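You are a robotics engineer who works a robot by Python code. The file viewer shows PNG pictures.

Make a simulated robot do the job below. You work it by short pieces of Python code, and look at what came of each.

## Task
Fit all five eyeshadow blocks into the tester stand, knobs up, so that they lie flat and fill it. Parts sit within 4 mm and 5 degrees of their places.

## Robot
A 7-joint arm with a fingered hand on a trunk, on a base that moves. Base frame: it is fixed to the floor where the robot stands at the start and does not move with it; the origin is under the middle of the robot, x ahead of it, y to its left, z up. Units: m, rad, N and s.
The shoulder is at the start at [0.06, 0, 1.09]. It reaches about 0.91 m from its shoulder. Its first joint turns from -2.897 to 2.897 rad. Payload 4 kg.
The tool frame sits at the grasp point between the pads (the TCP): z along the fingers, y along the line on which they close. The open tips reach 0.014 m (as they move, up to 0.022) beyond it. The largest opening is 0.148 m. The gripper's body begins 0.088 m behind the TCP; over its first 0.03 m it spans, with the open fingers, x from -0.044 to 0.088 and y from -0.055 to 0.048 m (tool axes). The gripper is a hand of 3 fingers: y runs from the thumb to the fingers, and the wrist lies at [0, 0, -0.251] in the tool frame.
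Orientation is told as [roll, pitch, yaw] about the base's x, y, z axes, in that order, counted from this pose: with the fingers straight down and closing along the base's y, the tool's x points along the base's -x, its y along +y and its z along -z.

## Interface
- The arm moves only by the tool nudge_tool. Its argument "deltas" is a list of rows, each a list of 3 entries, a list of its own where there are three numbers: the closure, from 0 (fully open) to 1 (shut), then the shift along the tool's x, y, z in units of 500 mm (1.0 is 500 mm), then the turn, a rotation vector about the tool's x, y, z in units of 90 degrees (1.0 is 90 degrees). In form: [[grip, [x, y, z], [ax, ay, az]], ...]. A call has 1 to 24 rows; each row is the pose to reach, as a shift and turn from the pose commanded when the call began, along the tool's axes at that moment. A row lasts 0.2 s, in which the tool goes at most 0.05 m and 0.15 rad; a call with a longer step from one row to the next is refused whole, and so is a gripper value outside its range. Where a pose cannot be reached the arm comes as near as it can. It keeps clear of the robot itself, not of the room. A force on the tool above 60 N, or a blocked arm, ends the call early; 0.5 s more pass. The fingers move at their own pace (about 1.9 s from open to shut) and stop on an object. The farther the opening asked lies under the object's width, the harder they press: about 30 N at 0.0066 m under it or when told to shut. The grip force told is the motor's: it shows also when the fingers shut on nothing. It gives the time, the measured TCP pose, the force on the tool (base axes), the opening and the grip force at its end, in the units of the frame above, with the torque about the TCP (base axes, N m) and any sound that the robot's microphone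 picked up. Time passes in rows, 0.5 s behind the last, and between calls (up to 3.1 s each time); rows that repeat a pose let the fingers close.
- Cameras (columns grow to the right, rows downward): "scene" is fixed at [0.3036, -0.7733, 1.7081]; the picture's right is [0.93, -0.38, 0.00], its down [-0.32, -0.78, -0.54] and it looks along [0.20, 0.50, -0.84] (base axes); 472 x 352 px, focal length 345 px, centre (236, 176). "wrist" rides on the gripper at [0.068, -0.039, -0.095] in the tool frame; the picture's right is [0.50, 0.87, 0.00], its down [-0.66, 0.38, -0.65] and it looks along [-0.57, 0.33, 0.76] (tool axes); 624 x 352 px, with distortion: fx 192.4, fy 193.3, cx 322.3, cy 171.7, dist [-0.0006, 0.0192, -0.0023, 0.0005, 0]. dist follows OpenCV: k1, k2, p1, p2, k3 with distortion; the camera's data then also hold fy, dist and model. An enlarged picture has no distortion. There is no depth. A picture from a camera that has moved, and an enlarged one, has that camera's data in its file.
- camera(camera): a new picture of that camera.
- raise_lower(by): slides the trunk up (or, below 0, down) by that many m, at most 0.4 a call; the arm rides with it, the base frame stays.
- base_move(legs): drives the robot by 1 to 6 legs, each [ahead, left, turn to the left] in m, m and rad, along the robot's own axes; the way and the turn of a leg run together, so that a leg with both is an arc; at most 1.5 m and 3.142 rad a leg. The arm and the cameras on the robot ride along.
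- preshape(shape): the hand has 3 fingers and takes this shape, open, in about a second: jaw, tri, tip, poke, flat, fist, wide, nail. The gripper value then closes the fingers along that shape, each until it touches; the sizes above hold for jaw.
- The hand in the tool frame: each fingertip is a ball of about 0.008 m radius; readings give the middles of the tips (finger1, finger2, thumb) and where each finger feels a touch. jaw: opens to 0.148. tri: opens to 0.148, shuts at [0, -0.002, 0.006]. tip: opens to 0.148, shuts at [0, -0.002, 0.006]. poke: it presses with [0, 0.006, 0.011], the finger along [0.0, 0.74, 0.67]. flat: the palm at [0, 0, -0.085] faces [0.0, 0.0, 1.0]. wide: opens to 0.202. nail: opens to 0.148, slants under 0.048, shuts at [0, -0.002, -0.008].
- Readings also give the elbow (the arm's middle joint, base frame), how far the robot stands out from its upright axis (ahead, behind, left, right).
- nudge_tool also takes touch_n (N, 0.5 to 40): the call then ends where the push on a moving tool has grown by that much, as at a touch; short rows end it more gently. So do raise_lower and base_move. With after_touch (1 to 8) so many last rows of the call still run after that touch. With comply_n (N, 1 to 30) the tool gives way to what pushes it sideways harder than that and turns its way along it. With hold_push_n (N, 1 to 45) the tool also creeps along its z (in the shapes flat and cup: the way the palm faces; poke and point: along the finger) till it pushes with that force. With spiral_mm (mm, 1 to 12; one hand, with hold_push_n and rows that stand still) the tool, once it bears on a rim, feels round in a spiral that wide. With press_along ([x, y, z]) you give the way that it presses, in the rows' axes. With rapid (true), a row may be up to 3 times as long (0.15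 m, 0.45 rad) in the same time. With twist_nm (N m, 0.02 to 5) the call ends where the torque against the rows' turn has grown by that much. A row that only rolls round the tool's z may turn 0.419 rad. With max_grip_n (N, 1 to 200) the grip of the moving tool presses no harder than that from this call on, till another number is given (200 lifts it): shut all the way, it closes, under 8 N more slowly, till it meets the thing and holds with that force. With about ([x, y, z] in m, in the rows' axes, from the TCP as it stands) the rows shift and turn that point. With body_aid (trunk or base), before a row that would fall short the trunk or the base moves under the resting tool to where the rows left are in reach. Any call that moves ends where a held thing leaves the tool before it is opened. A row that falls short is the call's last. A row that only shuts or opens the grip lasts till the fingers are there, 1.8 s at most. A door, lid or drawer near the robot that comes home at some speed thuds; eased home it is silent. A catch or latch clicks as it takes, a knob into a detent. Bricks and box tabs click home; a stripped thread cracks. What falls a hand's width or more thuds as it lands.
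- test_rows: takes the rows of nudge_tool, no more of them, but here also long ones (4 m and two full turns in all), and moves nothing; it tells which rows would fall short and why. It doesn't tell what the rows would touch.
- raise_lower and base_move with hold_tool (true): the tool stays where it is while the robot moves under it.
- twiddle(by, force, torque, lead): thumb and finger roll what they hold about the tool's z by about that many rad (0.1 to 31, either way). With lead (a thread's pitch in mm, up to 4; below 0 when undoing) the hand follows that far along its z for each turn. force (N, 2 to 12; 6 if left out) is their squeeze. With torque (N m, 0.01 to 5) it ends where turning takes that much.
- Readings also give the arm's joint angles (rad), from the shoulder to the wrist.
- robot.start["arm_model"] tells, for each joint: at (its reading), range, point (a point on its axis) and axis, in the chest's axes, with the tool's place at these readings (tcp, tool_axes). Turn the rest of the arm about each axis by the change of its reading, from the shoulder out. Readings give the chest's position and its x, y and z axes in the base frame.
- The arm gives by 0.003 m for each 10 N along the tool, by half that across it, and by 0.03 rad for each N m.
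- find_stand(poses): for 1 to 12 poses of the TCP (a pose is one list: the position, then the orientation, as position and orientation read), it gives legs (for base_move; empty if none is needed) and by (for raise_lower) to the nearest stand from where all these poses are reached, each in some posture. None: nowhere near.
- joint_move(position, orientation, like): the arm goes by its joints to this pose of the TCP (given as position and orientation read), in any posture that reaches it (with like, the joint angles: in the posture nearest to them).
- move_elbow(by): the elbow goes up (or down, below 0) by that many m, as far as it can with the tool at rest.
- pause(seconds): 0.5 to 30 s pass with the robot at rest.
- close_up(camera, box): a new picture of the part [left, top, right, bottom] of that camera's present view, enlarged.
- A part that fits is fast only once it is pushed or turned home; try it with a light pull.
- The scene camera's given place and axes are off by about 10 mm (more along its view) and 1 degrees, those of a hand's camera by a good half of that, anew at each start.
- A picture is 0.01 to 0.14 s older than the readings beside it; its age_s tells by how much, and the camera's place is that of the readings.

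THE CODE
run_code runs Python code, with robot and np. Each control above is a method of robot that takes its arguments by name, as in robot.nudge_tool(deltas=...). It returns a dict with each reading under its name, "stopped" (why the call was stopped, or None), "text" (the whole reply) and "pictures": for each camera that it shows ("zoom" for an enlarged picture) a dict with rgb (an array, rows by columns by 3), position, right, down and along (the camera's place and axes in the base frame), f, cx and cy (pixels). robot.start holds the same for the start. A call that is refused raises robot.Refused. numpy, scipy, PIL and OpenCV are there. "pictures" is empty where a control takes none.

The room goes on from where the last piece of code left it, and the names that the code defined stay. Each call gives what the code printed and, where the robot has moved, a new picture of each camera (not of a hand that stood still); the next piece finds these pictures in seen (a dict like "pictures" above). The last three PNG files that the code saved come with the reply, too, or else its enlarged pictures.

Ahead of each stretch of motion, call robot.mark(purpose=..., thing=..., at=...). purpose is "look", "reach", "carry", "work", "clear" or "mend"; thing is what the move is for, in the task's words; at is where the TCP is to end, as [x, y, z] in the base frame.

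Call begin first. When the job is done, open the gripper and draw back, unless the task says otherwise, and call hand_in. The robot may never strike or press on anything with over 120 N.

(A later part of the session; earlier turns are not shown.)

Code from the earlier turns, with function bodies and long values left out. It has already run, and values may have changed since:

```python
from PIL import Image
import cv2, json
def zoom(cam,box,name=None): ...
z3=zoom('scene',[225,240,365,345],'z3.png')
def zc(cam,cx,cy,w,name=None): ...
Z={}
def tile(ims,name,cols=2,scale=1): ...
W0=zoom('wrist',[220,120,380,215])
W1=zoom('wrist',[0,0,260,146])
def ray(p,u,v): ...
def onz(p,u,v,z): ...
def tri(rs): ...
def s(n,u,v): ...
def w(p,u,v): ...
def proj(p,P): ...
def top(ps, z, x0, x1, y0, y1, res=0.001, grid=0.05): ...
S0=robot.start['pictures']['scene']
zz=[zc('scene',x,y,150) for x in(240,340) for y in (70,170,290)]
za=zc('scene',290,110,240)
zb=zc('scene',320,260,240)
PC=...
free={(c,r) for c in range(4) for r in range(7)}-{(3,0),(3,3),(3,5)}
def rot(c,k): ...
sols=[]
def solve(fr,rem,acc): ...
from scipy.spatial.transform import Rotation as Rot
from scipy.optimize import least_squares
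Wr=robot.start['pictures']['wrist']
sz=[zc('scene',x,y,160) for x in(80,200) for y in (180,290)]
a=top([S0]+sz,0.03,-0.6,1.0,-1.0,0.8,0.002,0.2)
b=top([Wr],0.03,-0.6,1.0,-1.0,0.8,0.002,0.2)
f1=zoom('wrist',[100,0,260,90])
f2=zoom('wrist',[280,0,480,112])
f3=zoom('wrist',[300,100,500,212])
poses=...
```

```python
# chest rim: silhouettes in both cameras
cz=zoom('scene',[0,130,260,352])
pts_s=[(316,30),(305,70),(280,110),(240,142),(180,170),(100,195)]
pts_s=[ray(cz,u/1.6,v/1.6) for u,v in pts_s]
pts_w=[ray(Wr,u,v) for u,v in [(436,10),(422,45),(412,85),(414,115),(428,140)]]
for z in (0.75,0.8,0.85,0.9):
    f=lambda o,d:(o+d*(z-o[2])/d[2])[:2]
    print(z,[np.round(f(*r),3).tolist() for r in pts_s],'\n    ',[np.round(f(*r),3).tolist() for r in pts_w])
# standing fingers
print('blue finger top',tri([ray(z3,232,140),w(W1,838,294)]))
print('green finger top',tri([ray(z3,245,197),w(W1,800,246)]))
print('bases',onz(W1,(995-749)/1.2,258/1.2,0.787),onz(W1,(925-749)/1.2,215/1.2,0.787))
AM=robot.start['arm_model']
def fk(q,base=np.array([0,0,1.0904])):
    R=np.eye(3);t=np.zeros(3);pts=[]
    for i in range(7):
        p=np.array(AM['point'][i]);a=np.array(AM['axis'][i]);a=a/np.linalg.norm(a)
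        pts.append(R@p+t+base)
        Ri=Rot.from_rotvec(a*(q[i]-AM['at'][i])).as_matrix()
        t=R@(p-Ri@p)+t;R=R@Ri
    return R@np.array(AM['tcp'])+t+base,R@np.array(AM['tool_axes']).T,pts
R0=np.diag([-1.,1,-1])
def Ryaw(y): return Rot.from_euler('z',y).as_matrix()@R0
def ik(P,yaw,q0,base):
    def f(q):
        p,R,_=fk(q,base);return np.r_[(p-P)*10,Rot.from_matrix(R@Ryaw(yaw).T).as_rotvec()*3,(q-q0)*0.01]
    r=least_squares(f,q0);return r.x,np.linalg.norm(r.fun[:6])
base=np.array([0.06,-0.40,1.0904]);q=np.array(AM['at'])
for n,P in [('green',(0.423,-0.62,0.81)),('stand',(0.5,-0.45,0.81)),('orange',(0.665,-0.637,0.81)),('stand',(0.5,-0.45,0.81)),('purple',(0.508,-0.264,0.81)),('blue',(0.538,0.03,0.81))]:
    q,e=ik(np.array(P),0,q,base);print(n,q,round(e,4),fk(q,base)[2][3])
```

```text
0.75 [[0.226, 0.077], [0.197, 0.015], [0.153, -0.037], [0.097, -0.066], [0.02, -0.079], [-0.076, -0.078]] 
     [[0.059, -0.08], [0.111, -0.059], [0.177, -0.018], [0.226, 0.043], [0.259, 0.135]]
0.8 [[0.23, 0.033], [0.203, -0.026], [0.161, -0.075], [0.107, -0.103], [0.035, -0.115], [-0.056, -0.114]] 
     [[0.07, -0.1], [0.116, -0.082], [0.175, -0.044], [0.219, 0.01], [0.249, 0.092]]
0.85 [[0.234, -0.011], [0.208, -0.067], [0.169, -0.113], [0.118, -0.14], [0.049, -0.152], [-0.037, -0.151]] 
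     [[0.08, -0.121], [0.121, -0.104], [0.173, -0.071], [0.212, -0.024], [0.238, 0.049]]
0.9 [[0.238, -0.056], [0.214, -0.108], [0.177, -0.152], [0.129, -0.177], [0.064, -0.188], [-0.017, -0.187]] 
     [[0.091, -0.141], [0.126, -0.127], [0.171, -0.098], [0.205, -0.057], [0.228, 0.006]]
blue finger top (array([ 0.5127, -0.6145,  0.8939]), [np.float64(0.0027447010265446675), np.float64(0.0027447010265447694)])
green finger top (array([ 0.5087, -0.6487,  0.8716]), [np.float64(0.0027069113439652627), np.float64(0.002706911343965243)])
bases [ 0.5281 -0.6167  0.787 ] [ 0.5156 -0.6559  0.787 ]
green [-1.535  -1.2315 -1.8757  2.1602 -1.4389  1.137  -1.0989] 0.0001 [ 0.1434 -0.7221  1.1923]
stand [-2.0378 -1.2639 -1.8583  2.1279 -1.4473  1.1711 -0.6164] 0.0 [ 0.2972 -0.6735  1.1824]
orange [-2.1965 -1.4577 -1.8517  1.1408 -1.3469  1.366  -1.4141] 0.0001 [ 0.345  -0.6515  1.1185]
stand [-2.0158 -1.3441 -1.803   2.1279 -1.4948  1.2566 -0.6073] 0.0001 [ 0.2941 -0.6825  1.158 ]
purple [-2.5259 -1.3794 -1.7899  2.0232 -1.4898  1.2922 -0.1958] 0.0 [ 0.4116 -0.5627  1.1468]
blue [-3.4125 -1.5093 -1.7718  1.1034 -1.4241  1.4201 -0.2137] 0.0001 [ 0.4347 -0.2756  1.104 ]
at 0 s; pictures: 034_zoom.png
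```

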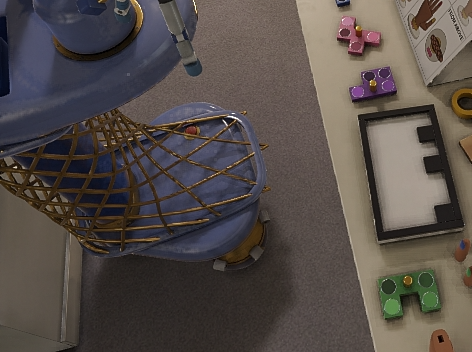

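```python
for W in (W0,W1): print({k:v for k,v in W.items() if k!='rgb'})
from scipy.ndimage import map_coordinates, gaussian_filter1d
G=dict(pitch=0.030,ztop=0.800,rp=0.0125,dw=np.zeros(6),ds=np.zeros(6))
POSE=dict(blue=[0.538,0.033,-0.098],pink=[0.529,-0.134,-0.49],purple=[0.508,-0.265,-0.14],green=[0.4235,-0.619,-0.215],orange=[0.665,-0.637,-0.16])
def R2(a): return np.array([[np.cos(a),-np.sin(a)],[np.sin(a),np.cos(a)]])
def cellxy(pose,c,pitch=None): return np.array(pose[:2])+R2(pose[2])@(np.array(c,float)*(pitch or G['pitch']))
def corr(p,d=None):
    if d is None: d=G['dw'] if p['cam']=='wrist' else G['ds']
    R=np.stack([p['right'],p['down'],p['along']],1)
    U,_,Vt=np.linalg.svd(R);R=U@Vt
    Rn=R@Rot.from_rotvec(d[3:]).as_matrix()
    q=dict(p);q['position']=p['position']+R@d[:3];q['right'],q['down'],q['along']=Rn.T
    return q
def shot(cam,pts,ref,margin=1.15):
    uv,_=proj(ref,np.array(pts));W_,H_=(472,352) if cam=='scene' else (624,352)
    c=(uv.min(0)+uv.max(0))/2;e=(uv.max(0)-uv.min(0))*margin
    w_=min(max(e[0],e[1]*W_/H_,W_/6),W_);h=w_*H_/W_
    c=np.clip(c,[w_/2,h/2],[W_-w_/2,H_-h/2])
    p=zoom(cam,[float(max(0,c[0]-w_/2)),float(max(0,c[1]-h/2)),float(min(W_,c[0]+w_/2)),float(min(H_,c[1]+h/2))]);p['cam']=cam
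    return p
def samp(p,P):
    uv,d=proj(p,P);h,w_=p['rgb'].shape[:2]
    ok=(uv[...,0]>=0)&(uv[...,0]<=w_-1)&(uv[...,1]>=0)&(uv[...,1]<=h-1)&(d>0)
    im=p['rgb'].astype(np.float32)
    return np.stack([map_coordinates(im[...,k],[uv[...,1],uv[...,0]],order=1,mode='nearest') for k in range(3)],-1),ok
def findpan(pc,C,search=0.004,ex=np.array([1.,0,0]),ey=np.array([0,1.,0])):
    # centre of the ring near C (3D) in plane; returns centre, rms, share of inliers
    th=np.linspace(0,2*np.pi,72,endpoint=False);D=np.outer(np.cos(th),ex)+np.outer(np.sin(th),ey)
    C=np.array(C,float)
    if search>0:
        res=0.00025;n=int((0.016+search)/res);g=np.arange(-n,n+1)*res
        I,ok=samp(pc,C+g[None,:,None]*ex+g[:,None,None]*ey)
        I=cv2.GaussianBlur(I,(0,0),1.2)
        gx=np.stack([cv2.Sobel(I[...,k],cv2.CV_32F,1,0) for k in range(3)],-1);gy=np.stack([cv2.Sobel(I[...,k],cv2.CV_32F,0,1) for k in range(3)],-1)
        a=(gx*gx-gy*gy).sum(-1);b=(2*gx*gy).sum(-1);m=np.sqrt(a*a+b*b)+1e-6;s_=1/(m+800);a*=s_*ok;b*=s_*ok
        k=int(0.0145/res);kg=np.arange(-k,k+1)*res;KX,KY=np.meshgrid(kg,kg);r=np.hypot(KX,KY);t=np.arctan2(KY,KX)
        wgt=np.exp(-((r-G['rp']+0.0003)/0.0008)**2)
        sc=cv2.filter2D(a,-1,(wgt*np.cos(2*t)).astype(np.float32))+cv2.filter2D(b,-1,(wgt*np.sin(2*t)).astype(np.float32))
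        sc[np.hypot(*np.meshgrid(g,g))>search]=-1e9
        i,j=np.unravel_index(sc.argmax(),sc.shape);C=C+g[j]*ex+g[i]*ey
    dr=0.00005;rs=np.arange(G['rp']-0.0035,G['rp']+0.0025,dr);S=16
    for it in range(4):
        I,ok=samp(pc,C+D[:,None,:]*rs[None,:,None]);ok=ok.all(1)
        if ok.sum()<30: return None
        I=gaussian_filter1d(I,3,axis=1);dI=gaussian_filter1d(I,3,axis=1,order=1)
        T=np.median(dI[ok],0)[S:-S];L=len(T)
        cc=np.array([[ (dI[a,s:s+L]*T).sum()/np.sqrt((dI[a,s:s+L]**2).sum()*(T**2).sum()+1e-9) for s in range(2*S+1)] for a in range(len(th))])
        sh=(cc.argmax(1)-S)*dr;q=cc.max(1)
        col=np.linalg.norm(I[:,:20].mean(1)-np.median(I[ok,:20].mean(1),0),axis=1)
        good=ok&(q>0.7)&(col<35)&(np.abs(sh)<S*dr)
        if good.sum()<25: return None
        A=np.c_[np.cos(th),np.sin(th),np.ones(len(th))][good]
        x=least_squares(lambda x:A@x-sh[good],np.zeros(3),loss='soft_l1',f_scale=0.0001).x
        C=C+x[0]*ex+x[1]*ey
    prof=np.median(I[good],0).sum(1)
    return C,float(np.std(A@x-sh[good])),good.mean(),rs[prof.argmax()]
def piecepts(n,pose=None,z=None):
    pose=POSE[n] if pose is None else pose;z=z or G['ztop']
    return [np.r_[cellxy(pose,(c[0]+a,c[1]+b)),z] for c in PC[n] for a in(-.6,.6) for b in(-.6,.6)]+[np.r_[pose[:2],z+0.03]]
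S0['cam']='scene';Wr['cam']='wrist'
SH=[]  # shots: dict(p,view,what)
OBS=[]
for n in PC:
    for cam,ref in(('scene',S0),('wrist',Wr)):
        p=shot(cam,piecepts(n),ref,1.3);p['view']=cam+'0';p['what']=n;SH.append(p)
for p in SH:
    if p['cam']!='scene':continue
    n=p['what']
    for c in PC[n][1:]:
        r=findpan(corr(p),np.r_[cellxy(POSE[n],c),G['ztop']]);print(n,c,r)
STP=[0.5005,-0.441,-0.225]
def stxy(c,r,st=None,pitch=None):
    st=STP if st is None else st
    return cellxy(st,(c-1.5,r-3),pitch)
for c,r in[(0,0),(3,0),(0,3),(3,3),(0,6),(3,6)]:
    p=shot('scene',[np.r_[stxy(c+a,r+b),0.8] for a in(-1.5,1.5) for b in(-1.5,1.5)],S0);p['view']='scene0';p['what']='stand';SH.append(p)
for c,r in[(1.5,0),(1.5,6)]:
    p=shot('wrist',[np.r_[stxy(c+a,r+b),0.8] for a in(-3,3) for b in(-1.5,1.5)],Wr);p['view']='wrist0';p['what']='stand';SH.append(p)
Image.fromarray(top([p for p in SH if p['what']=='stand' and p['cam']=='scene'],0.80,0.38,0.62,-0.6,-0.29,0.0003,0.02)).save('a.png')
tile([p['rgb'] for p in SH if p['cam']=='wrist'],'b.png',2)
```

```text
{'position': array([ 0.1598, -0.2698,  1.2201]), 'right': array([-0.4996,  0.8662,  0.0025]), 'down': array([0.6565, 0.3768, 0.6535]), 'along': array([ 0.5651,  0.3281, -0.757 ]), 'f': 712.6, 'cx': 394.4, 'cy': 190.0, 'age_s': 0.025}
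{'position': array([ 0.1598, -0.2698,  1.2201]), 'right': array([-0.4996,  0.8662,  0.0025]), 'down': array([0.6565, 0.3768, 0.6535]), 'along': array([ 0.5651,  0.3281, -0.757 ]), 'f': 463.9, 'cx': 738.7, 'cy': 403.9, 'age_s': 0.025}
blue (0, 1) (array([0.5411, 0.0613, 0.8   ]), 8.685574973160423e-05, np.float64(0.7777777777777778), np.float64(0.011349999999999987))
blue (-1, 0) (array([0.5084, 0.0351, 0.8   ]), 9.744957862657822e-05, np.float64(1.0), np.float64(0.011449999999999986))
blue (0, -1) (array([0.5352, 0.0027, 0.8   ]), 9.977199997236486e-05, np.float64(0.75), np.float64(0.011449999999999986))
blue (0, -2) (array([ 0.5322, -0.0267,  0.8   ]), 9.468730533277378e-05, np.float64(1.0), np.float64(0.011449999999999986))
pink (1, 0) (array([ 0.555 , -0.1495,  0.8   ]), 0.0001533711989043159, np.float64(0.9722222222222222), np.float64(0.011399999999999987))
pink (0, -1) (array([ 0.5138, -0.1585,  0.8   ]), 9.787380041088139e-05, np.float64(1.0), np.float64(0.011499999999999986))
pink (-1, 0) (array([ 0.5044, -0.1176,  0.8   ]), 8.110351263867127e-05, np.float64(1.0), np.float64(0.011499999999999986))
pink (-1, 1) (array([ 0.5203, -0.0927,  0.8   ]), 0.00012387167130018241, np.float64(0.9722222222222222), np.float64(0.011399999999999987))
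purple (-1, 0) (array([ 0.4778, -0.2611,  0.8   ]), 0.00010594398930205103, np.float64(1.0), np.float64(0.011599999999999985))
purple (1, 0) (array([ 0.5371, -0.2701,  0.8   ]), 0.00013300263763092846, np.float64(1.0), np.float64(0.011749999999999984))
purple (0, 1) (array([ 0.5118, -0.2362,  0.8   ]), 0.0001250401488215375, np.float64(0.9861111111111112), np.float64(0.011599999999999985))
purple (1, 1) (array([ 0.5414, -0.2407,  0.8   ]), 0.00011042255436427675, np.float64(1.0), np.float64(0.011699999999999985))
green (-1, 0) (array([ 0.3933, -0.6126,  0.8   ]), 0.00011472320152795609, np.float64(1.0), np.float64(0.011949999999999983))
green (1, 0) (array([ 0.4521, -0.6256,  0.8   ]), 0.00010353048447000241, np.float64(1.0), np.float64(0.011949999999999983))
green (-1, -1) (array([ 0.3867, -0.6419,  0.8   ]), 5.452513227722406e-05, np.float64(0.875), np.float64(0.01074999999999999))
green (1, -1) (array([ 0.4456, -0.655 ,  0.8   ]), 8.919631829390683e-05, np.float64(0.9027777777777778), np.float64(0.011949999999999983))
orange (-1, 0) (array([ 0.6352, -0.6309,  0.8   ]), 9.500788400458673e-05, np.float64(0.9861111111111112), np.float64(0.011749999999999984))
orange (-2, 0) (array([ 0.6055, -0.6254,  0.8   ]), 0.00010597772158692637, np.float64(1.0), np.float64(0.011899999999999984))
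orange (0, 1) (array([ 0.6701, -0.6068,  0.8   ]), 7.774446183349126e-05, np.float64(1.0), np.float64(0.011699999999999985))
orange (0, 2) (array([ 0.6752, -0.5772,  0.8   ]), 8.892650774241609e-05, np.float64(0.9583333333333334), np.float64(0.01069999999999999))
at 0 s; pictures: a.png, b.png
```

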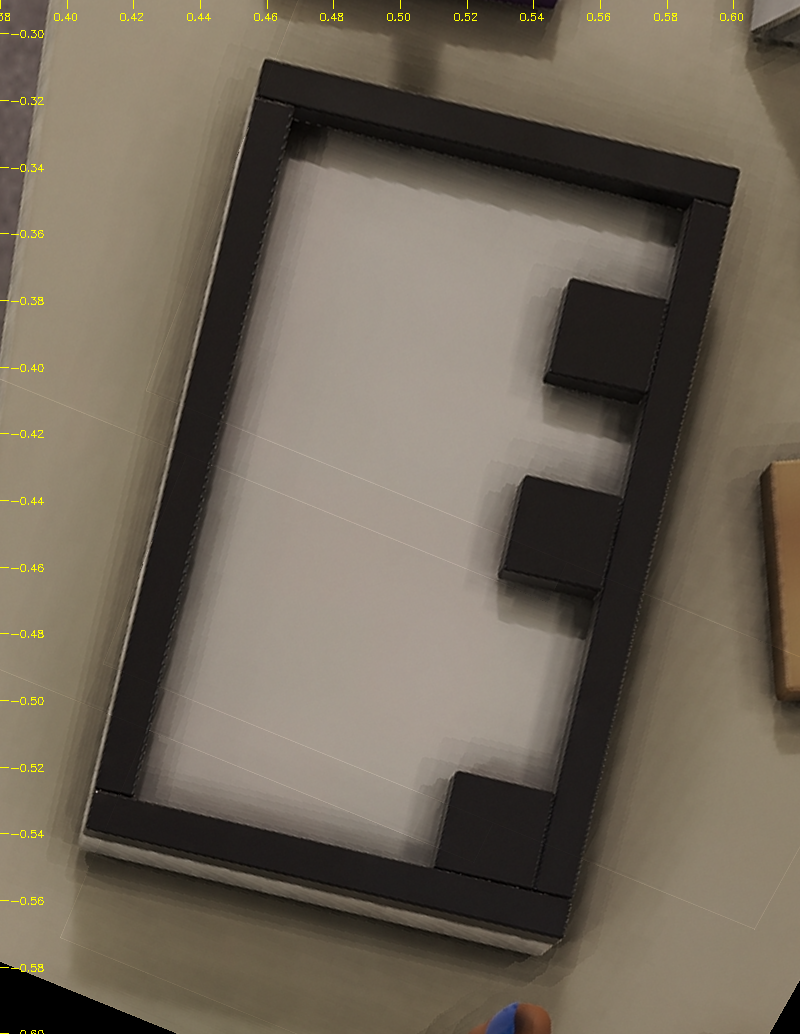

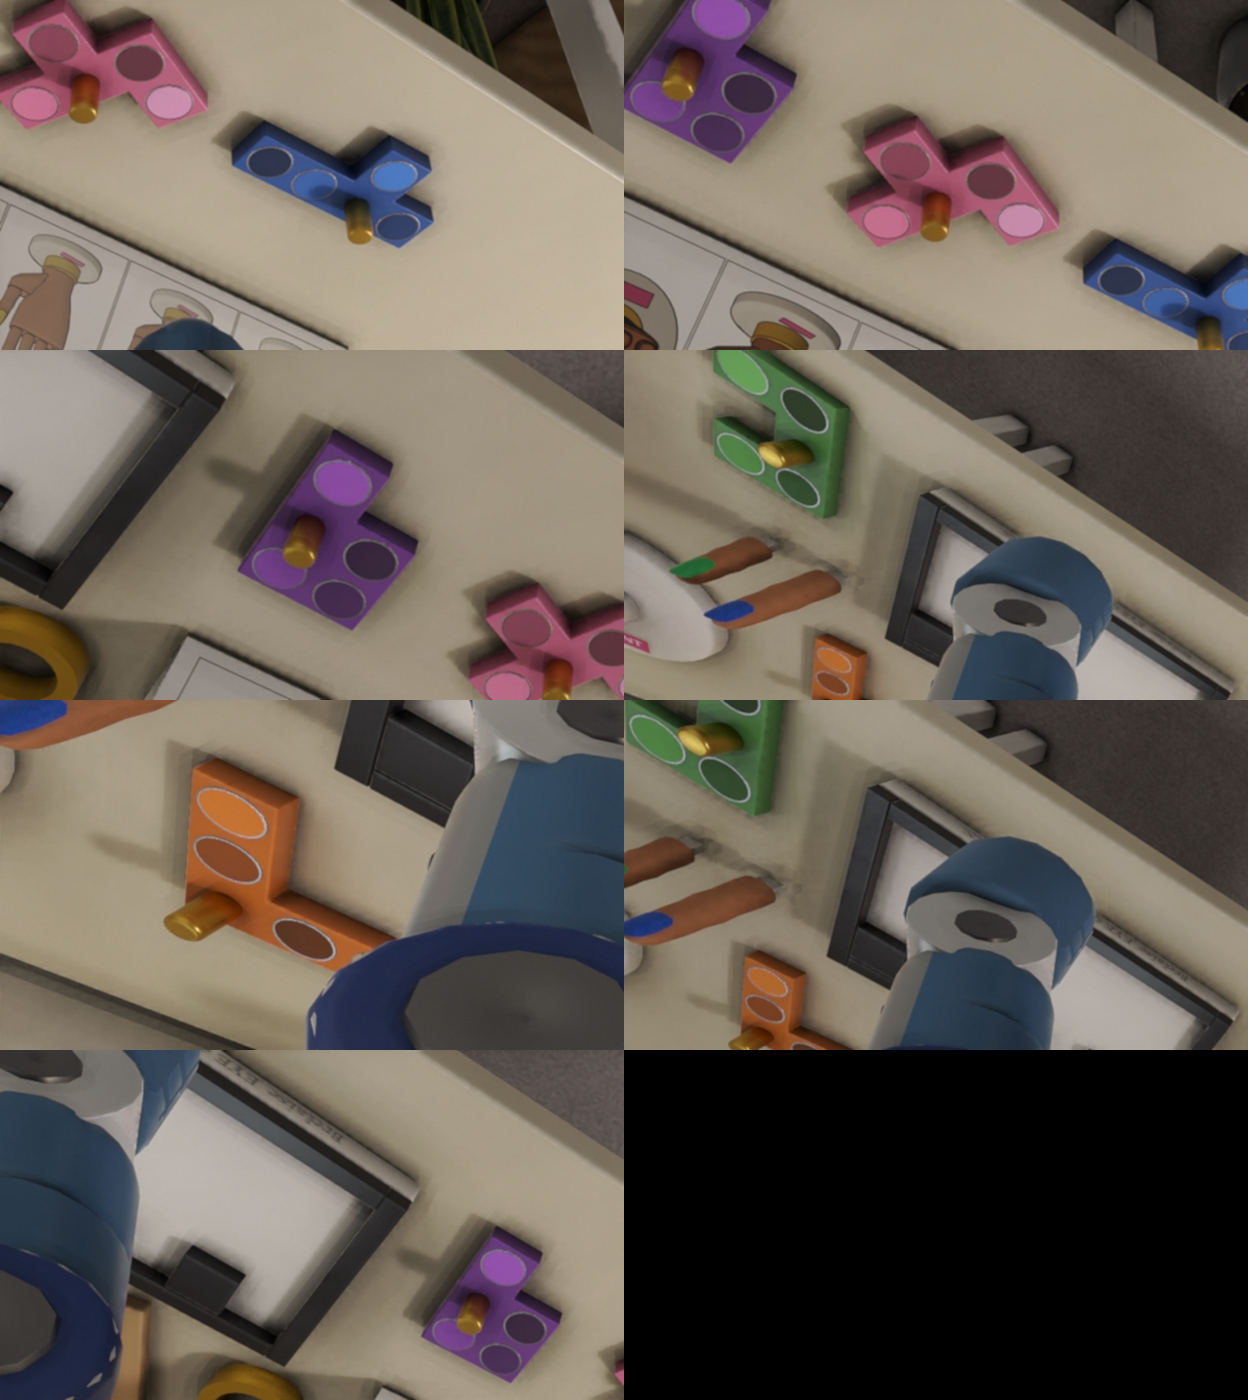

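```python
G['rp']=0.0118
def detect(p,n,pose=None,z=None,search=0.004,key=None,verbose=False):
    pose=POSE[n] if pose is None else pose;z=z or G['ztop'];pc=corr(p);out=[]
    for c in PC[n][1:]:
        r=findpan(pc,np.r_[cellxy(pose,c),z],search)
        if verbose: print(n,c,r)
        if r is None or r[1]>0.0003 or r[2]<0.5: continue
        uv,d=proj(pc,r[0]);out.append(dict(p=p,n=n,key=key or n,c=c,uv=uv,d=d,q=r[2],xy=r[0]))
    return out
OBS=[]
for p in SH:
    if p['what'] in PC:
        o=detect(p,p['what'],search=0.004 if p['cam']=='scene' else 0.016);OBS+=o
        print(p['view'],p['what'],[(x['c'],np.round(x['xy'][:2],4).tolist()) for x in o])
```

```text
scene0 blue [((0, 1), [0.5411, 0.0613]), ((-1, 0), [0.5084, 0.0351]), ((0, -1), [0.5352, 0.0027]), ((0, -2), [0.5322, -0.0267])]
wrist0 blue [((0, -1), [0.5379, -0.01])]
scene0 pink [((1, 0), [0.555, -0.1495]), ((0, -1), [0.5138, -0.1585]), ((-1, 0), [0.5044, -0.1176]), ((-1, 1), [0.5203, -0.0927])]
wrist0 pink [((1, 0), [0.5603, -0.1374]), ((0, -1), [0.5181, -0.1466]), ((-1, 0), [0.509, -0.1042]), ((-1, 1), [0.509, -0.1042])]
scene0 purple [((-1, 0), [0.4778, -0.2611]), ((1, 0), [0.5371, -0.2701]), ((0, 1), [0.5118, -0.2362]), ((1, 1), [0.5414, -0.2407])]
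wrist0 purple [((-1, 0), [0.4807, -0.2529]), ((1, 0), [0.5411, -0.2624]), ((0, 1), [0.5157, -0.227]), ((1, 1), [0.5459, -0.2318])]
scene0 green [((-1, 0), [0.3933, -0.6126]), ((1, 0), [0.4521, -0.6256]), ((-1, -1), [0.3867, -0.6419]), ((1, -1), [0.4456, -0.655])]
wrist0 green [((-1, 0), [0.3927, -0.6152]), ((1, 0), [0.4526, -0.6284]), ((-1, -1), [0.3861, -0.6451]), ((1, -1), [0.4459, -0.6585])]
scene0 orange [((-1, 0), [0.6352, -0.6309]), ((-2, 0), [0.6055, -0.6254]), ((0, 1), [0.6701, -0.6068]), ((0, 2), [0.6752, -0.5772])]
wrist0 orange [((-1, 0), [0.6388, -0.6334]), ((-2, 0), [0.6088, -0.6278]), ((0, 1), [0.6743, -0.6087])]
at 0 s; pictures: none, as the robot has not moved
```

```python
VIEWD={}  # per-view small pose error for wrist views
def camtrue(p,dw,ds,vd):
    if p['cam']=='scene': return corr(p,ds)
    q=corr(p,dw)
    if vd is not None:
        # error of the reading: shift in base, turn about the TCP (taken 0.1 m below camera)
        Rr=Rot.from_rotvec(vd[3:]).as_matrix();c=p.get('tcp',q['position'])
        q['position']=c+Rr@(q['position']-c)+vd[:3]
        for k in('right','down','along'): q[k]=Rr@q[k]
    return q
def bundle(OBS,verbose=True,sv=(0.0005,0.0015)):
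    keys=sorted({o['key'] for o in OBS});views=sorted({o['p']['view'] for o in OBS if o['p']['cam']=='wrist'})
    x0=np.r_[G['dw'],G['ds'],G['ztop'],G['pitch'],np.concatenate([POSE[k] for k in keys]),np.concatenate([VIEWD.get(v,np.zeros(6)) for v in views])]
    groups={}
    for o in OBS: groups.setdefault((id(o['p']),o['key']),[]).append(o)
    groups=list(groups.values())
    def un(x): return x[:6],x[6:12],x[12],x[13],{k:x[14+3*i:17+3*i] for i,k in enumerate(keys)},{v:x[14+3*len(keys)+6*i:20+3*len(keys)+6*i] for i,v in enumerate(views)}
    def f(x):
        dw,ds,z,pi,ps,vs=un(x);r=[]
        for g in groups:
            p=g[0]['p'];q=camtrue(p,dw,ds,vs.get(p['view']))
            uv,d=proj(q,[np.r_[cellxy(ps[o['key']],o['c'],pi),z+(G.get('dzs',0.004) if o['key'].endswith('_in') else 0)] for o in g])
            sig=np.array([0.35+0.00005*p['f']/o['d'] for o in g])
            r.append(((uv-np.array([o['uv'] for o in g]))/sig[:,None]).ravel())
        pr=[dw[:3]/0.004,dw[3:]/0.007,ds[:3]/0.008,ds[3:]/0.012,[(pi-0.03)/0.001]]+[np.r_[v[:3]/sv[0],v[3:]/sv[1]] for v in vs.values()]
        return np.concatenate(r+pr)
    n=2*len(OBS)
    def loss(zz):
        rho=np.stack([zz,np.ones_like(zz),np.zeros_like(zz)]);t=1+zz[:n]/4
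        rho[0,:n]=4*np.log(t);rho[1,:n]=1/t;rho[2,:n]=-1/(4*t*t);return rho
    r=least_squares(f,x0,x_scale=0.001,loss='soft_l1',f_scale=2,max_nfev=60)
    dw,ds,z,pi,ps,vs=un(r.x);G.update(dw=dw,ds=ds,ztop=z,pitch=pi);POSE.update({k:list(v) for k,v in ps.items()});VIEWD.update(vs)
    sd=np.sqrt(np.diag(np.linalg.inv(r.jac.T@r.jac)))
    e=np.linalg.norm(r.fun[:n].reshape(-1,2),axis=1);flat=[o for g in groups for o in g]
    for o,ee in zip(flat,e): o['e']=ee
    if verbose:
        print('dw',dw,'+-',sd[:6]);print('ds',ds);print('ztop %.4f +- %.4f pitch %.5f +- %.5f'%(z,sd[12],pi,sd[13]))
        for i,k in enumerate(keys): print(k,ps[k],'+-',sd[14+3*i:17+3*i])
        for v in views: print(v,vs[v])
        print('n',len(e),'median',np.median(e).round(2),'bad',[(o['p']['view'],o['key'],o['c'],round(o['e'],1)) for o in flat if o['e']>4])
OBS=[o for o in OBS if not(o['p']['cam']=='wrist' and (o['n']=='blue' or (o['n']=='pink' and o['c']==(-1,1))))]
bundle(OBS,False)
OBS=[]
for p in SH:
    if p['what'] in PC: OBS+=detect(p,p['what'],search=0.004)
bundle(OBS)
```

```text
dw [-0.0007  0.0002  0.0011 -0.0054 -0.0001 -0.0029] +- [0.0038 0.0037 0.0038 0.0019 0.0041 0.0045]
ds [-0.0046 -0.0008 -0.003   0.0118 -0.0022  0.003 ]
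ztop 0.8145 +- 0.0071 pitch 0.02978 +- 0.00037
blue [ 0.5353  0.0423 -0.1031] +- [0.0062 0.0067 0.0066]
green [ 0.4181 -0.6091 -0.22  ] +- [0.005  0.0049 0.0064]
orange [ 0.6577 -0.6264 -0.1837] +- [0.0071 0.0055 0.0064]
pink [ 0.5262 -0.1244 -0.5665] +- [0.0058 0.0053 0.0066]
purple [ 0.5034 -0.257  -0.1516] +- [0.0055 0.0044 0.0066]
wrist0 [ 0.     -0.     -0.      0.     -0.0002  0.0001]
n 36 median 0.27 bad []
at 0 s; pictures: none, as the robot has not moved
```

```python
robot.mark(purpose="reach",thing="green eyeshadow block",at=[0.287,-0.632,1.123])
r=robot.base_move(legs=[[0.06,-0.40,0.0]]);print(r['text']);LAST=r
```

```text
clock: 3.0
position: [0.2849, -0.6269, 1.1247]
orientation: [0.001, 0.0, -0.001]
contact_force: [-0.1, -0.1, -0.1]
torque: [0.01, -0.01, 0.03]
opening: 0.1481
grasp_force: 0.0
shape: jaw
fingertips: [[0.0704, 0.0404, 0.0074], [-0.0705, 0.0408, 0.0054], [0.0003, -0.0822, 0.0053]]
joint angles: [-0.517, -0.602, -0.99, 2.058, -0.497, 1.461, -1.892]
elbow: [-0.0186, -0.5113, 1.3798]
trunk travel left (down, up): [-0.525, 0.065]
robot x, y, heading: [0.0592, -0.3964, -0.001]
stands out: [0.309, 0.314, 0.312, 0.323]
chest position: [0.0589, -0.398, 1.0896]
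chest axes: [[1.0, -0.0001, 0.0], [0.0001, 1.0, 0.0003], [0.0, -0.0003, 1.0]]
at 3 s; pictures: scene, wrist
```

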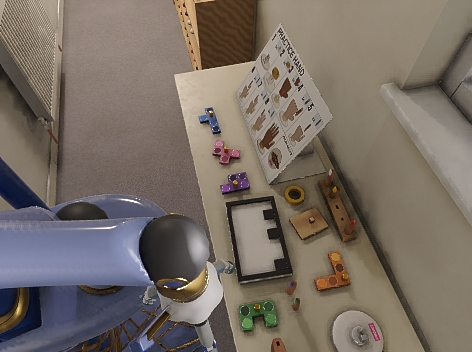

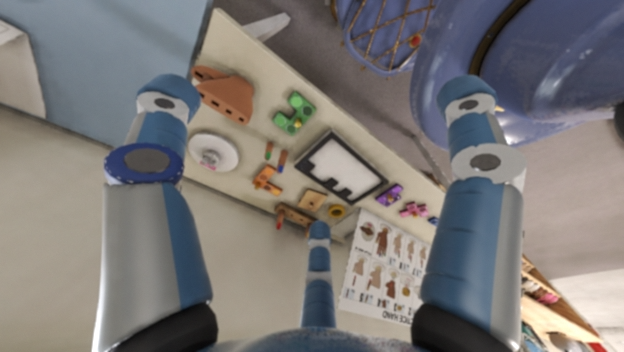

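```python
def wristshots(view,names,stand=False,search=0.004,ref=None,verbose=True):
    global OBS
    ref=ref or robot.camera(camera='wrist')['pictures']['wrist'];ref['cam']='wrist';out=[]
    for n in names:
        key=n;n=n.split('_')[0];z=G['ztop']+(G.get('dzs',0.004) if key.endswith('_in') else 0)
        pts=piecepts(n,POSE[key],z);uv,d=proj(corr(ref),np.array(pts))
        if d.min()<0.02 or not(0<uv[:,0].mean()<624 and 0<uv[:,1].mean()<352): continue
        p=shot('wrist',pts,corr(ref),1.1);p['view']=view;p['what']=key;p['tcp']=np.array(LAST['position']);SH.append(p);out.append(p)
        o=detect(p,n,POSE[key],z,search=search,key=key);OBS+=o
        if verbose: print(view,key,[(x['c'],np.round((x['xy'][:2]-cellxy(POSE[key],x['c']))*1000,1).tolist()) for x in o])
    if stand:
        for c,r in[(1.5,1),(1.5,5)]:
            pts=[np.r_[stxy(c+a,r+b),G['ztop']] for a in(-2.6,2.6) for b in(-2.1,2.1)]
            p=shot('wrist',pts,corr(ref),1.05);p['view']=view;p['what']='stand';p['tcp']=np.array(LAST['position']);SH.append(p);out.append(p)
    return out
STP=[0.497,-0.432,-0.225]
o=wristshots('w1',list(PC),True,0.012)
bundle(OBS,sv=(0.0008,0.0015))
tile([p['rgb'] for p in o],'a.png',2)
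```

```text
w1 blue [((0, -2), [0.0, -7.6])]
w1 pink [((1, 0), [-0.2, -6.2]), ((0, -1), [0.6, -6.6]), ((-1, 0), [0.4, -6.8])]
w1 purple [((-1, 0), [0.6, -6.0]), ((1, 0), [0.4, -5.8]), ((0, 1), [0.6, -5.9]), ((1, 1), [0.5, -5.9])]
w1 green [((-1, 0), [1.3, -4.6]), ((1, 0), [1.3, -4.6]), ((-1, -1), [1.4, -4.6]), ((1, -1), [1.4, -4.6])]
w1 orange [((-1, 0), [1.4, -4.6]), ((-2, 0), [1.4, -4.5]), ((0, 1), [1.3, -4.6]), ((0, 2), [1.2, -4.5])]
dw [ 0.0001 -0.0002  0.0018 -0.0059  0.0019 -0.003 ] +- [0.0036 0.0036 0.0038 0.0015 0.0021 0.0024]
ds [-0.0022 -0.0001 -0.0075  0.0123 -0.0023  0.0015]
ztop 0.8099 +- 0.0041 pitch 0.03005 +- 0.00010
blue [ 0.5383  0.0467 -0.1016] +- [0.0042 0.0042 0.0038]
green [ 0.4209 -0.611  -0.2187] +- [0.0038 0.0037 0.0033]
orange [ 0.6627 -0.6281 -0.1823] +- [0.004  0.0039 0.0034]
pink [ 0.5293 -0.1215 -0.5641] +- [0.0041 0.004  0.0039]
purple [ 0.5065 -0.2554 -0.15  ] +- [0.0039 0.0038 0.0037]
w1 [-0.0001  0.0001  0.0001  0.0013  0.0003 -0.0001]
wrist0 [ 0.0001 -0.0001 -0.0001 -0.0012 -0.0005  0.0002]
n 52 median 0.27 bad []
at 3 s; pictures: a.png
```

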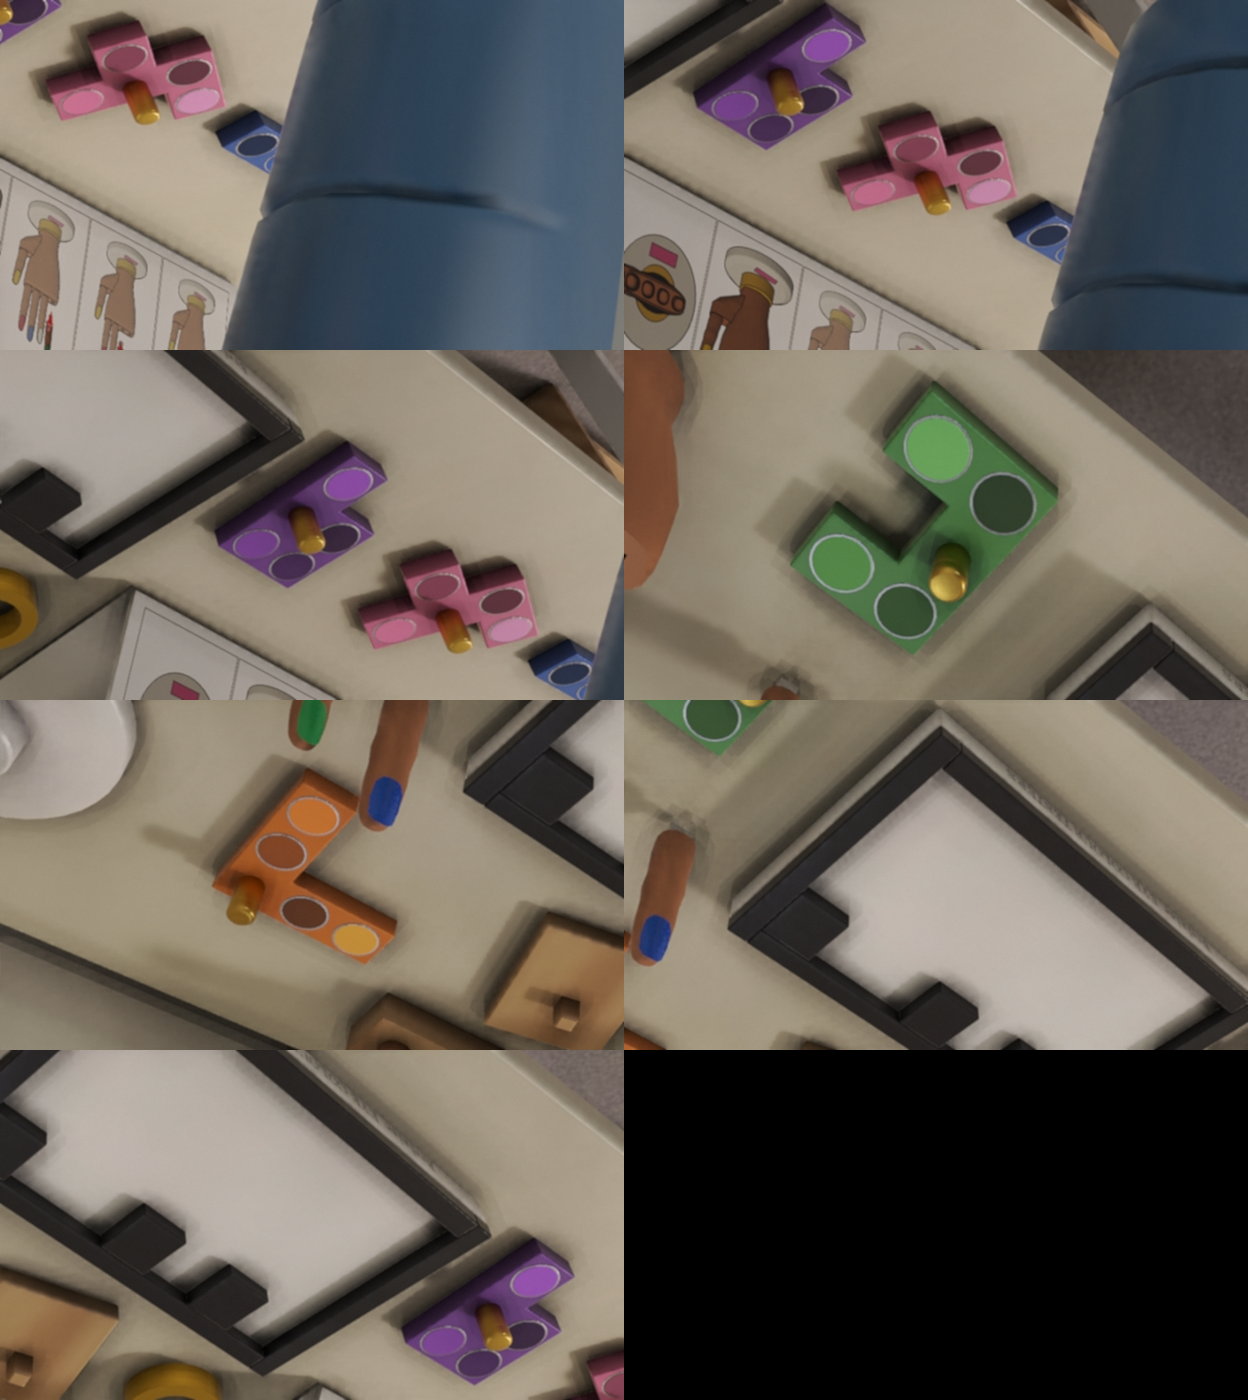

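```python
ST=dict(x=0.499,y=-0.433,th=-0.225,a=0.061,b=0.106,t=0.010,zr=-0.002,zf=-0.008,g=0.0005)  # zr,zf relative to ztop of loose blocks
def stsegs(S):
    a,b,t,g=S['a'],S['b'],S['t'],S['g'];h=0.015-g;xi=0.045-h
    L=[((-a-t,-b-t),(-a-t,b+t),(-1,0),'o'),((a+t,-b-t),(a+t,b+t),(1,0),'o'),((-a-t,-b-t),(a+t,-b-t),(0,-1),'o'),((-a-t,b+t),(a+t,b+t),(0,1),'o'),
       ((-a,-b),(-a,b),(1,0),'i'),((-a,b),(a,b),(0,-1),'i'),((-a,-b),(xi,-b),(0,1),'i'),
       ((a,-0.09+h),(a,-h),(-1,0),'i'),((a,h),(a,0.06-h),(-1,0),'i'),((a,0.06+h),(a,b),(-1,0),'i'),
       ((xi,-b),(xi,-0.09+h),(-1,0),'b'),((xi,-0.09+h),(a,-0.09+h),(0,1),'b')]
    for yc in(0,0.06): L+=[((xi,yc-h),(xi,yc+h),(-1,0),'b'),((xi,yc+h),(a,yc+h),(0,1),'b'),((xi,yc-h),(a,yc-h),(0,-1),'b')]
    return L
def stpt(S,i,s,topedge,off=0,segs=None):
    A,B,N,_=(segs or stsegs(S))[i];l=np.array(A)+np.multiply.outer(s,np.array(B)-np.array(A))+np.multiply.outer(off,np.array(N,float))
    xy=np.array([S['x'],S['y']])+l@R2(S['th']).T
    return np.concatenate([xy,np.full(xy.shape[:-1]+(1,),G['ztop']+(S['zr'] if topedge else S['zf']))],-1)
def ctrue(p): return camtrue(p,G['dw'],G['ds'],VIEWD.get(p['view']))
def stedges(p,S,rng=0.003,pc=None,kinds='oib'):
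    pc=pc or ctrue(p);out=[];segs=stsegs(S)
    for i,(A,B,N,kind) in enumerate(segs):
        if kind not in kinds: continue
        ln=np.hypot(*(np.array(B)-A));m=int(ln/0.005);n3=np.r_[R2(S['th'])@np.array(N,float),0]
        for s_ in np.linspace(0.007/ln,1-0.007/ln,m):
            P=stpt(S,i,s_,True,0,segs);facing=(pc['position']-P)@n3>0;te=not facing
            offs=np.arange(-rng-0.001,rng+0.001,0.00005)
            acc=[];okk=True
            for ds_ in(-0.001,-0.0005,0,0.0005,0.001):
                I,ok=samp(pc,stpt(S,i,np.full_like(offs,s_+ds_/ln),te,offs,segs));acc.append(I);okk&=ok.all()
            if not okk: continue
            I=np.mean(acc,0);g_=I.mean(1);d=gaussian_filter1d(g_,4,order=1);d[:20]=0;d[-20:]=0
            j=d.argmax()
            if j<=20 or j>=len(d)-21: continue
            dk=I[j-18];br=I[j+18]
            if dk.mean()>75 or br.mean()-dk.mean()<30 or np.ptp(dk)>18 or np.ptp(br)>0.28*br.max() or br[2]>br[0]+4: continue
            Pm=stpt(S,i,s_,te,offs[j],segs);uv,dd=proj(pc,Pm);uv2,_=proj(pc,stpt(S,i,s_+0.001/ln,te,offs[j],segs));tg=(uv2-uv)/np.linalg.norm(uv2-uv)
            out.append(dict(p=p,i=i,s=s_,te=te,uv=uv,nr=np.array([-tg[1],tg[0]]),d=dd,off=offs[j]))
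    return out
def stres(S,E,camf=ctrue):
    r=[];segs=stsegs(S);gr={}
    for e in E: gr.setdefault((id(e['p']),e['i'],e['te']),[]).append(e)
    cams={}
    for (pid,i,te),g in gr.items():
        if pid not in cams: cams[pid]=camf(g[0]['p'])
        uv,d=proj(cams[pid],stpt(S,i,np.array([e['s'] for e in g]),te,np.zeros(len(g)),segs))
        r.append(((uv-np.array([e['uv'] for e in g]))*np.array([e['nr'] for e in g])).sum(1)*d/g[0]['p']['f'])
    return np.concatenate(r)
def stfit(shots,S,keys,rngs=(0.005,0.002,0.0012),verbose=True,kinds='oib'):
    S=dict(S)
    for rng in rngs:
        E=sum([stedges(p,S,rng,kinds=kinds) for p in shots],[])
        r=least_squares(lambda x:stres({**S,**dict(zip(keys,x))},E)*1000,[S[k] for k in keys],x_scale=0.001,loss='soft_l1',f_scale=0.2)
        S.update(zip(keys,r.x))
    if verbose: print(len(E),'mad mm',np.median(np.abs(r.fun)).round(3),{k:round(float(v),5) for k,v in S.items()})
    return S,E
def drawst(p,S,E=(),sc=2,pc=None):
    im=cv2.resize(p['rgb'],None,fx=sc,fy=sc,interpolation=cv2.INTER_CUBIC);pc=pc or ctrue(p)
    for i in range(len(stsegs(S))):
        uv,_=proj(pc,stpt(S,i,np.array([0,1.]),True,np.zeros(2)));uv=((uv+.5)*sc-.5)*16
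        cv2.line(im,tuple(int(v) for v in uv[0]),tuple(int(v) for v in uv[1]),(0,255,0),1,cv2.LINE_AA,4)
    for e in E:
        if e['p'] is p: cv2.circle(im,tuple(int(round(v)) for v in (e['uv']+.5)*sc-.5),1,(255,0,0),-1)
    return im
sts=[p for p in SH if p['what']=='stand']
ST,E=stfit(sts,ST,['x','y','th','zr','zf'],(0.006,0.003))
ST,E=stfit(sts,ST,list(ST),(0.002,0.0012))
for v in('scene0','wrist0','w1'): stfit([p for p in sts if p['view']==v],ST,['x','y','th'],(0.0012,))
Image.fromarray(np.vstack([drawst(p,ST,E) for p in sts[-2:]])).save('a.png')
ref=robot.camera(camera='wrist')['pictures']['wrist'];ref['cam']='wrist'
def toolR(r): return Rot.from_euler('xyz',r['orientation']).as_matrix()@R0
ims=[]
for t in LAST['fingertips']:
    C=np.array(LAST['position'])+toolR(LAST)@np.array(t)
    sph=np.random.randn(300,3);sph/=np.linalg.norm(sph,axis=1)[:,None]
    p=shot('wrist',C+sph*0.016,corr(ref));uv,_=proj(corr(p),C+sph*0.008);im=p['rgb'].copy()
    cv2.polylines(im,[cv2.convexHull(uv.astype(np.int32))],True,(255,0,0));ims.append(im)
tile(ims,'b.png',2)
```

```text
798 mad mm 0.365 {'x': 0.49873, 'y': -0.43644, 'th': -0.23025, 'a': 0.061, 'b': 0.106, 't': 0.01, 'zr': 0.01598, 'zf': 0.00438, 'g': 0.0005}
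913 mad mm 0.067 {'x': 0.49947, 'y': -0.43583, 'th': -0.2289, 'a': 0.06079, 'b': 0.10592, 't': 0.01154, 'zr': 0.01373, 'zf': 0.00618, 'g': 0.00071}
320 mad mm 0.078 {'x': 0.49951, 'y': -0.4358, 'th': -0.22904, 'a': 0.06079, 'b': 0.10592, 't': 0.01154, 'zr': 0.01373, 'zf': 0.00618, 'g': 0.00071}
198 mad mm 0.099 {'x': 0.49936, 'y': -0.43586, 'th': -0.22939, 'a': 0.06079, 'b': 0.10592, 't': 0.01154, 'zr': 0.01373, 'zf': 0.00618, 'g': 0.00071}
392 mad mm 0.055 {'x': 0.49946, 'y': -0.43584, 'th': -0.22869, 'a': 0.06079, 'b': 0.10592, 't': 0.01154, 'zr': 0.01373, 'zf': 0.00618, 'g': 0.00071}
at 3 s; pictures: a.png, b.png
```

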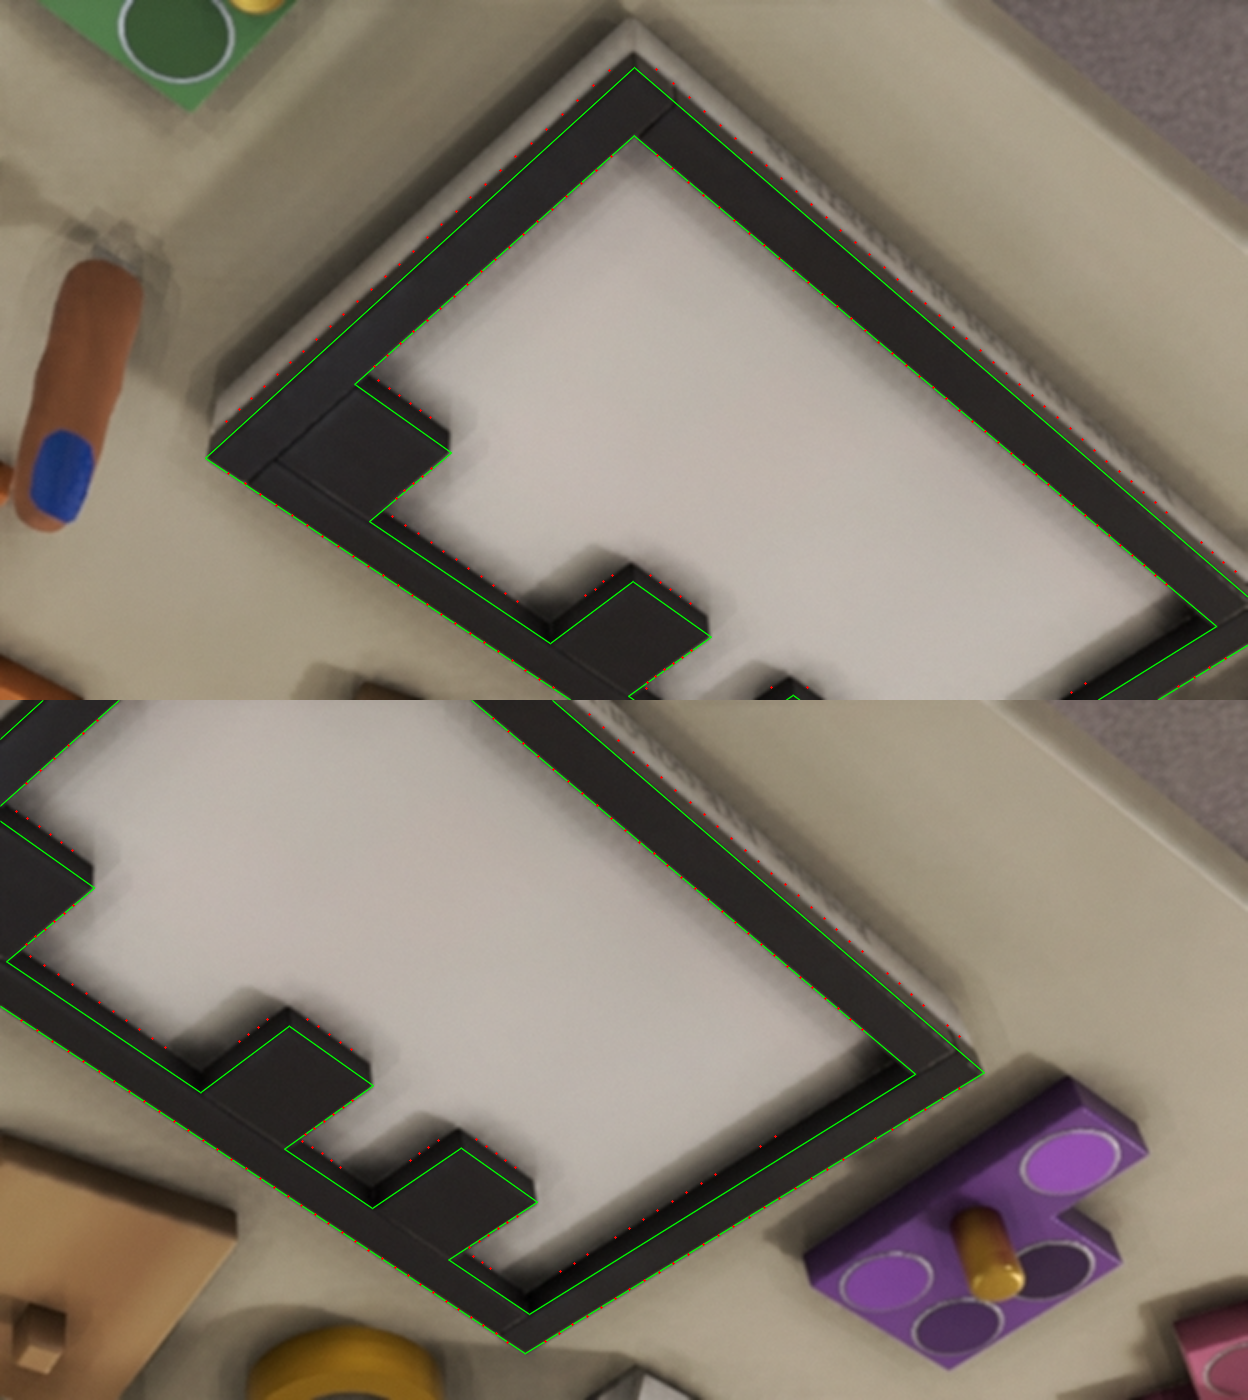

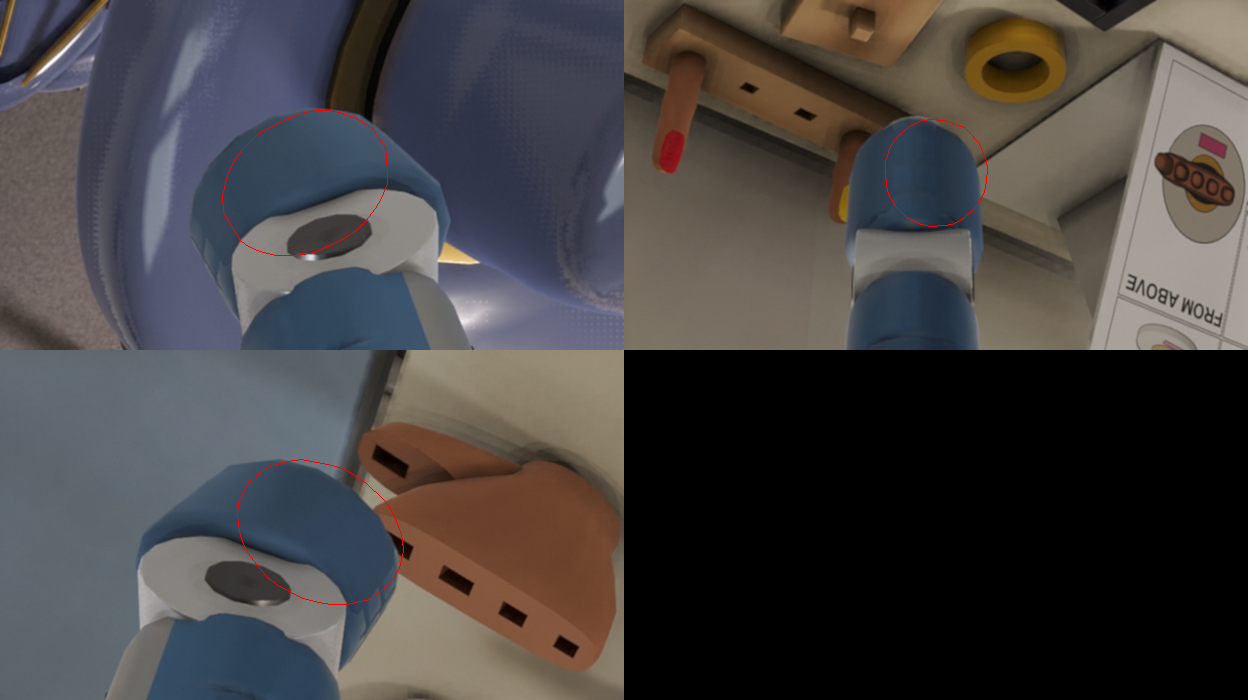

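```python
def outline(n,ins):
    cs=set(PC[n]);L=[]
    for c in cs:
        for N in[(1,0),(-1,0),(0,1),(0,-1)]:
            if (c[0]+N[0],c[1]+N[1]) in cs: continue
            T=(-N[1],N[0]);ends=[]
            for sg in(-1,1):
                nb=(c[0]+sg*T[0],c[1]+sg*T[1]);dg=(nb[0]+N[0],nb[1]+N[1])
                e=0.015-ins if nb not in cs else (0.015+ins if dg in cs else 0.015)
                ends.append(np.array(c)*0.03+np.array(N)*(0.015-ins)+sg*e*np.array(T))
            L.append((ends[0],ends[1],np.array(N,float)))
    return L
def pmat(pose,z):
    T=np.eye(4);T[:2,:2]=R2(pose[2]);T[:3,3]=[pose[0],pose[1],z];return T
def drawpc(p,n,T,ins=0.0007,th=0.012,kr=0.007,kh=0.024,sc=2,pc=None,im=None,col=(0,255,0)):
    if im is None: im=cv2.resize(p['rgb'],None,fx=sc,fy=sc,interpolation=cv2.INTER_CUBIC)
    pc=pc or ctrue(p)
    def pl(P,c):
        uv,_=proj(pc,np.array(P)@T[:3,:3].T+T[:3,3]);cv2.polylines(im,[(((uv+.5)*sc-.5)*16).astype(np.int32)],False,c,1,cv2.LINE_AA,4)
    for A,B,N in outline(n,ins):
        pl([np.r_[A,0],np.r_[B,0]],col)
        if (pc['position']-(T@np.r_[A,0,1])[:3])@(T[:3,:2]@N)>0: pl([np.r_[A,-th],np.r_[B,-th]],(255,255,0))
    t=np.linspace(0,6.2832,40)
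    for h in(0,kh): pl(np.c_[kr*np.cos(t),kr*np.sin(t),h+0*t],(0,255,255))
    return im
ims=[]
for p in SH:
    if (p['view'],p['what']) in[('scene0','pink'),('scene0','purple'),('w1','green'),('wrist0','orange')]:
        im=drawpc(p,p['what'],pmat(POSE[p['what']],G['ztop']),sc=2.5);uv,_=proj(ctrue(p),np.r_[POSE[p['what']][:2],G['ztop']]);u,v=(uv*2.5).astype(int)
        im=cv2.copyMakeBorder(im,400,400,400,400,0);ims.append(im[v+80:v+720,u+30:u+770])
tile(ims,'a.png',2)
```

```text
at 3 s; pictures: a.png
```

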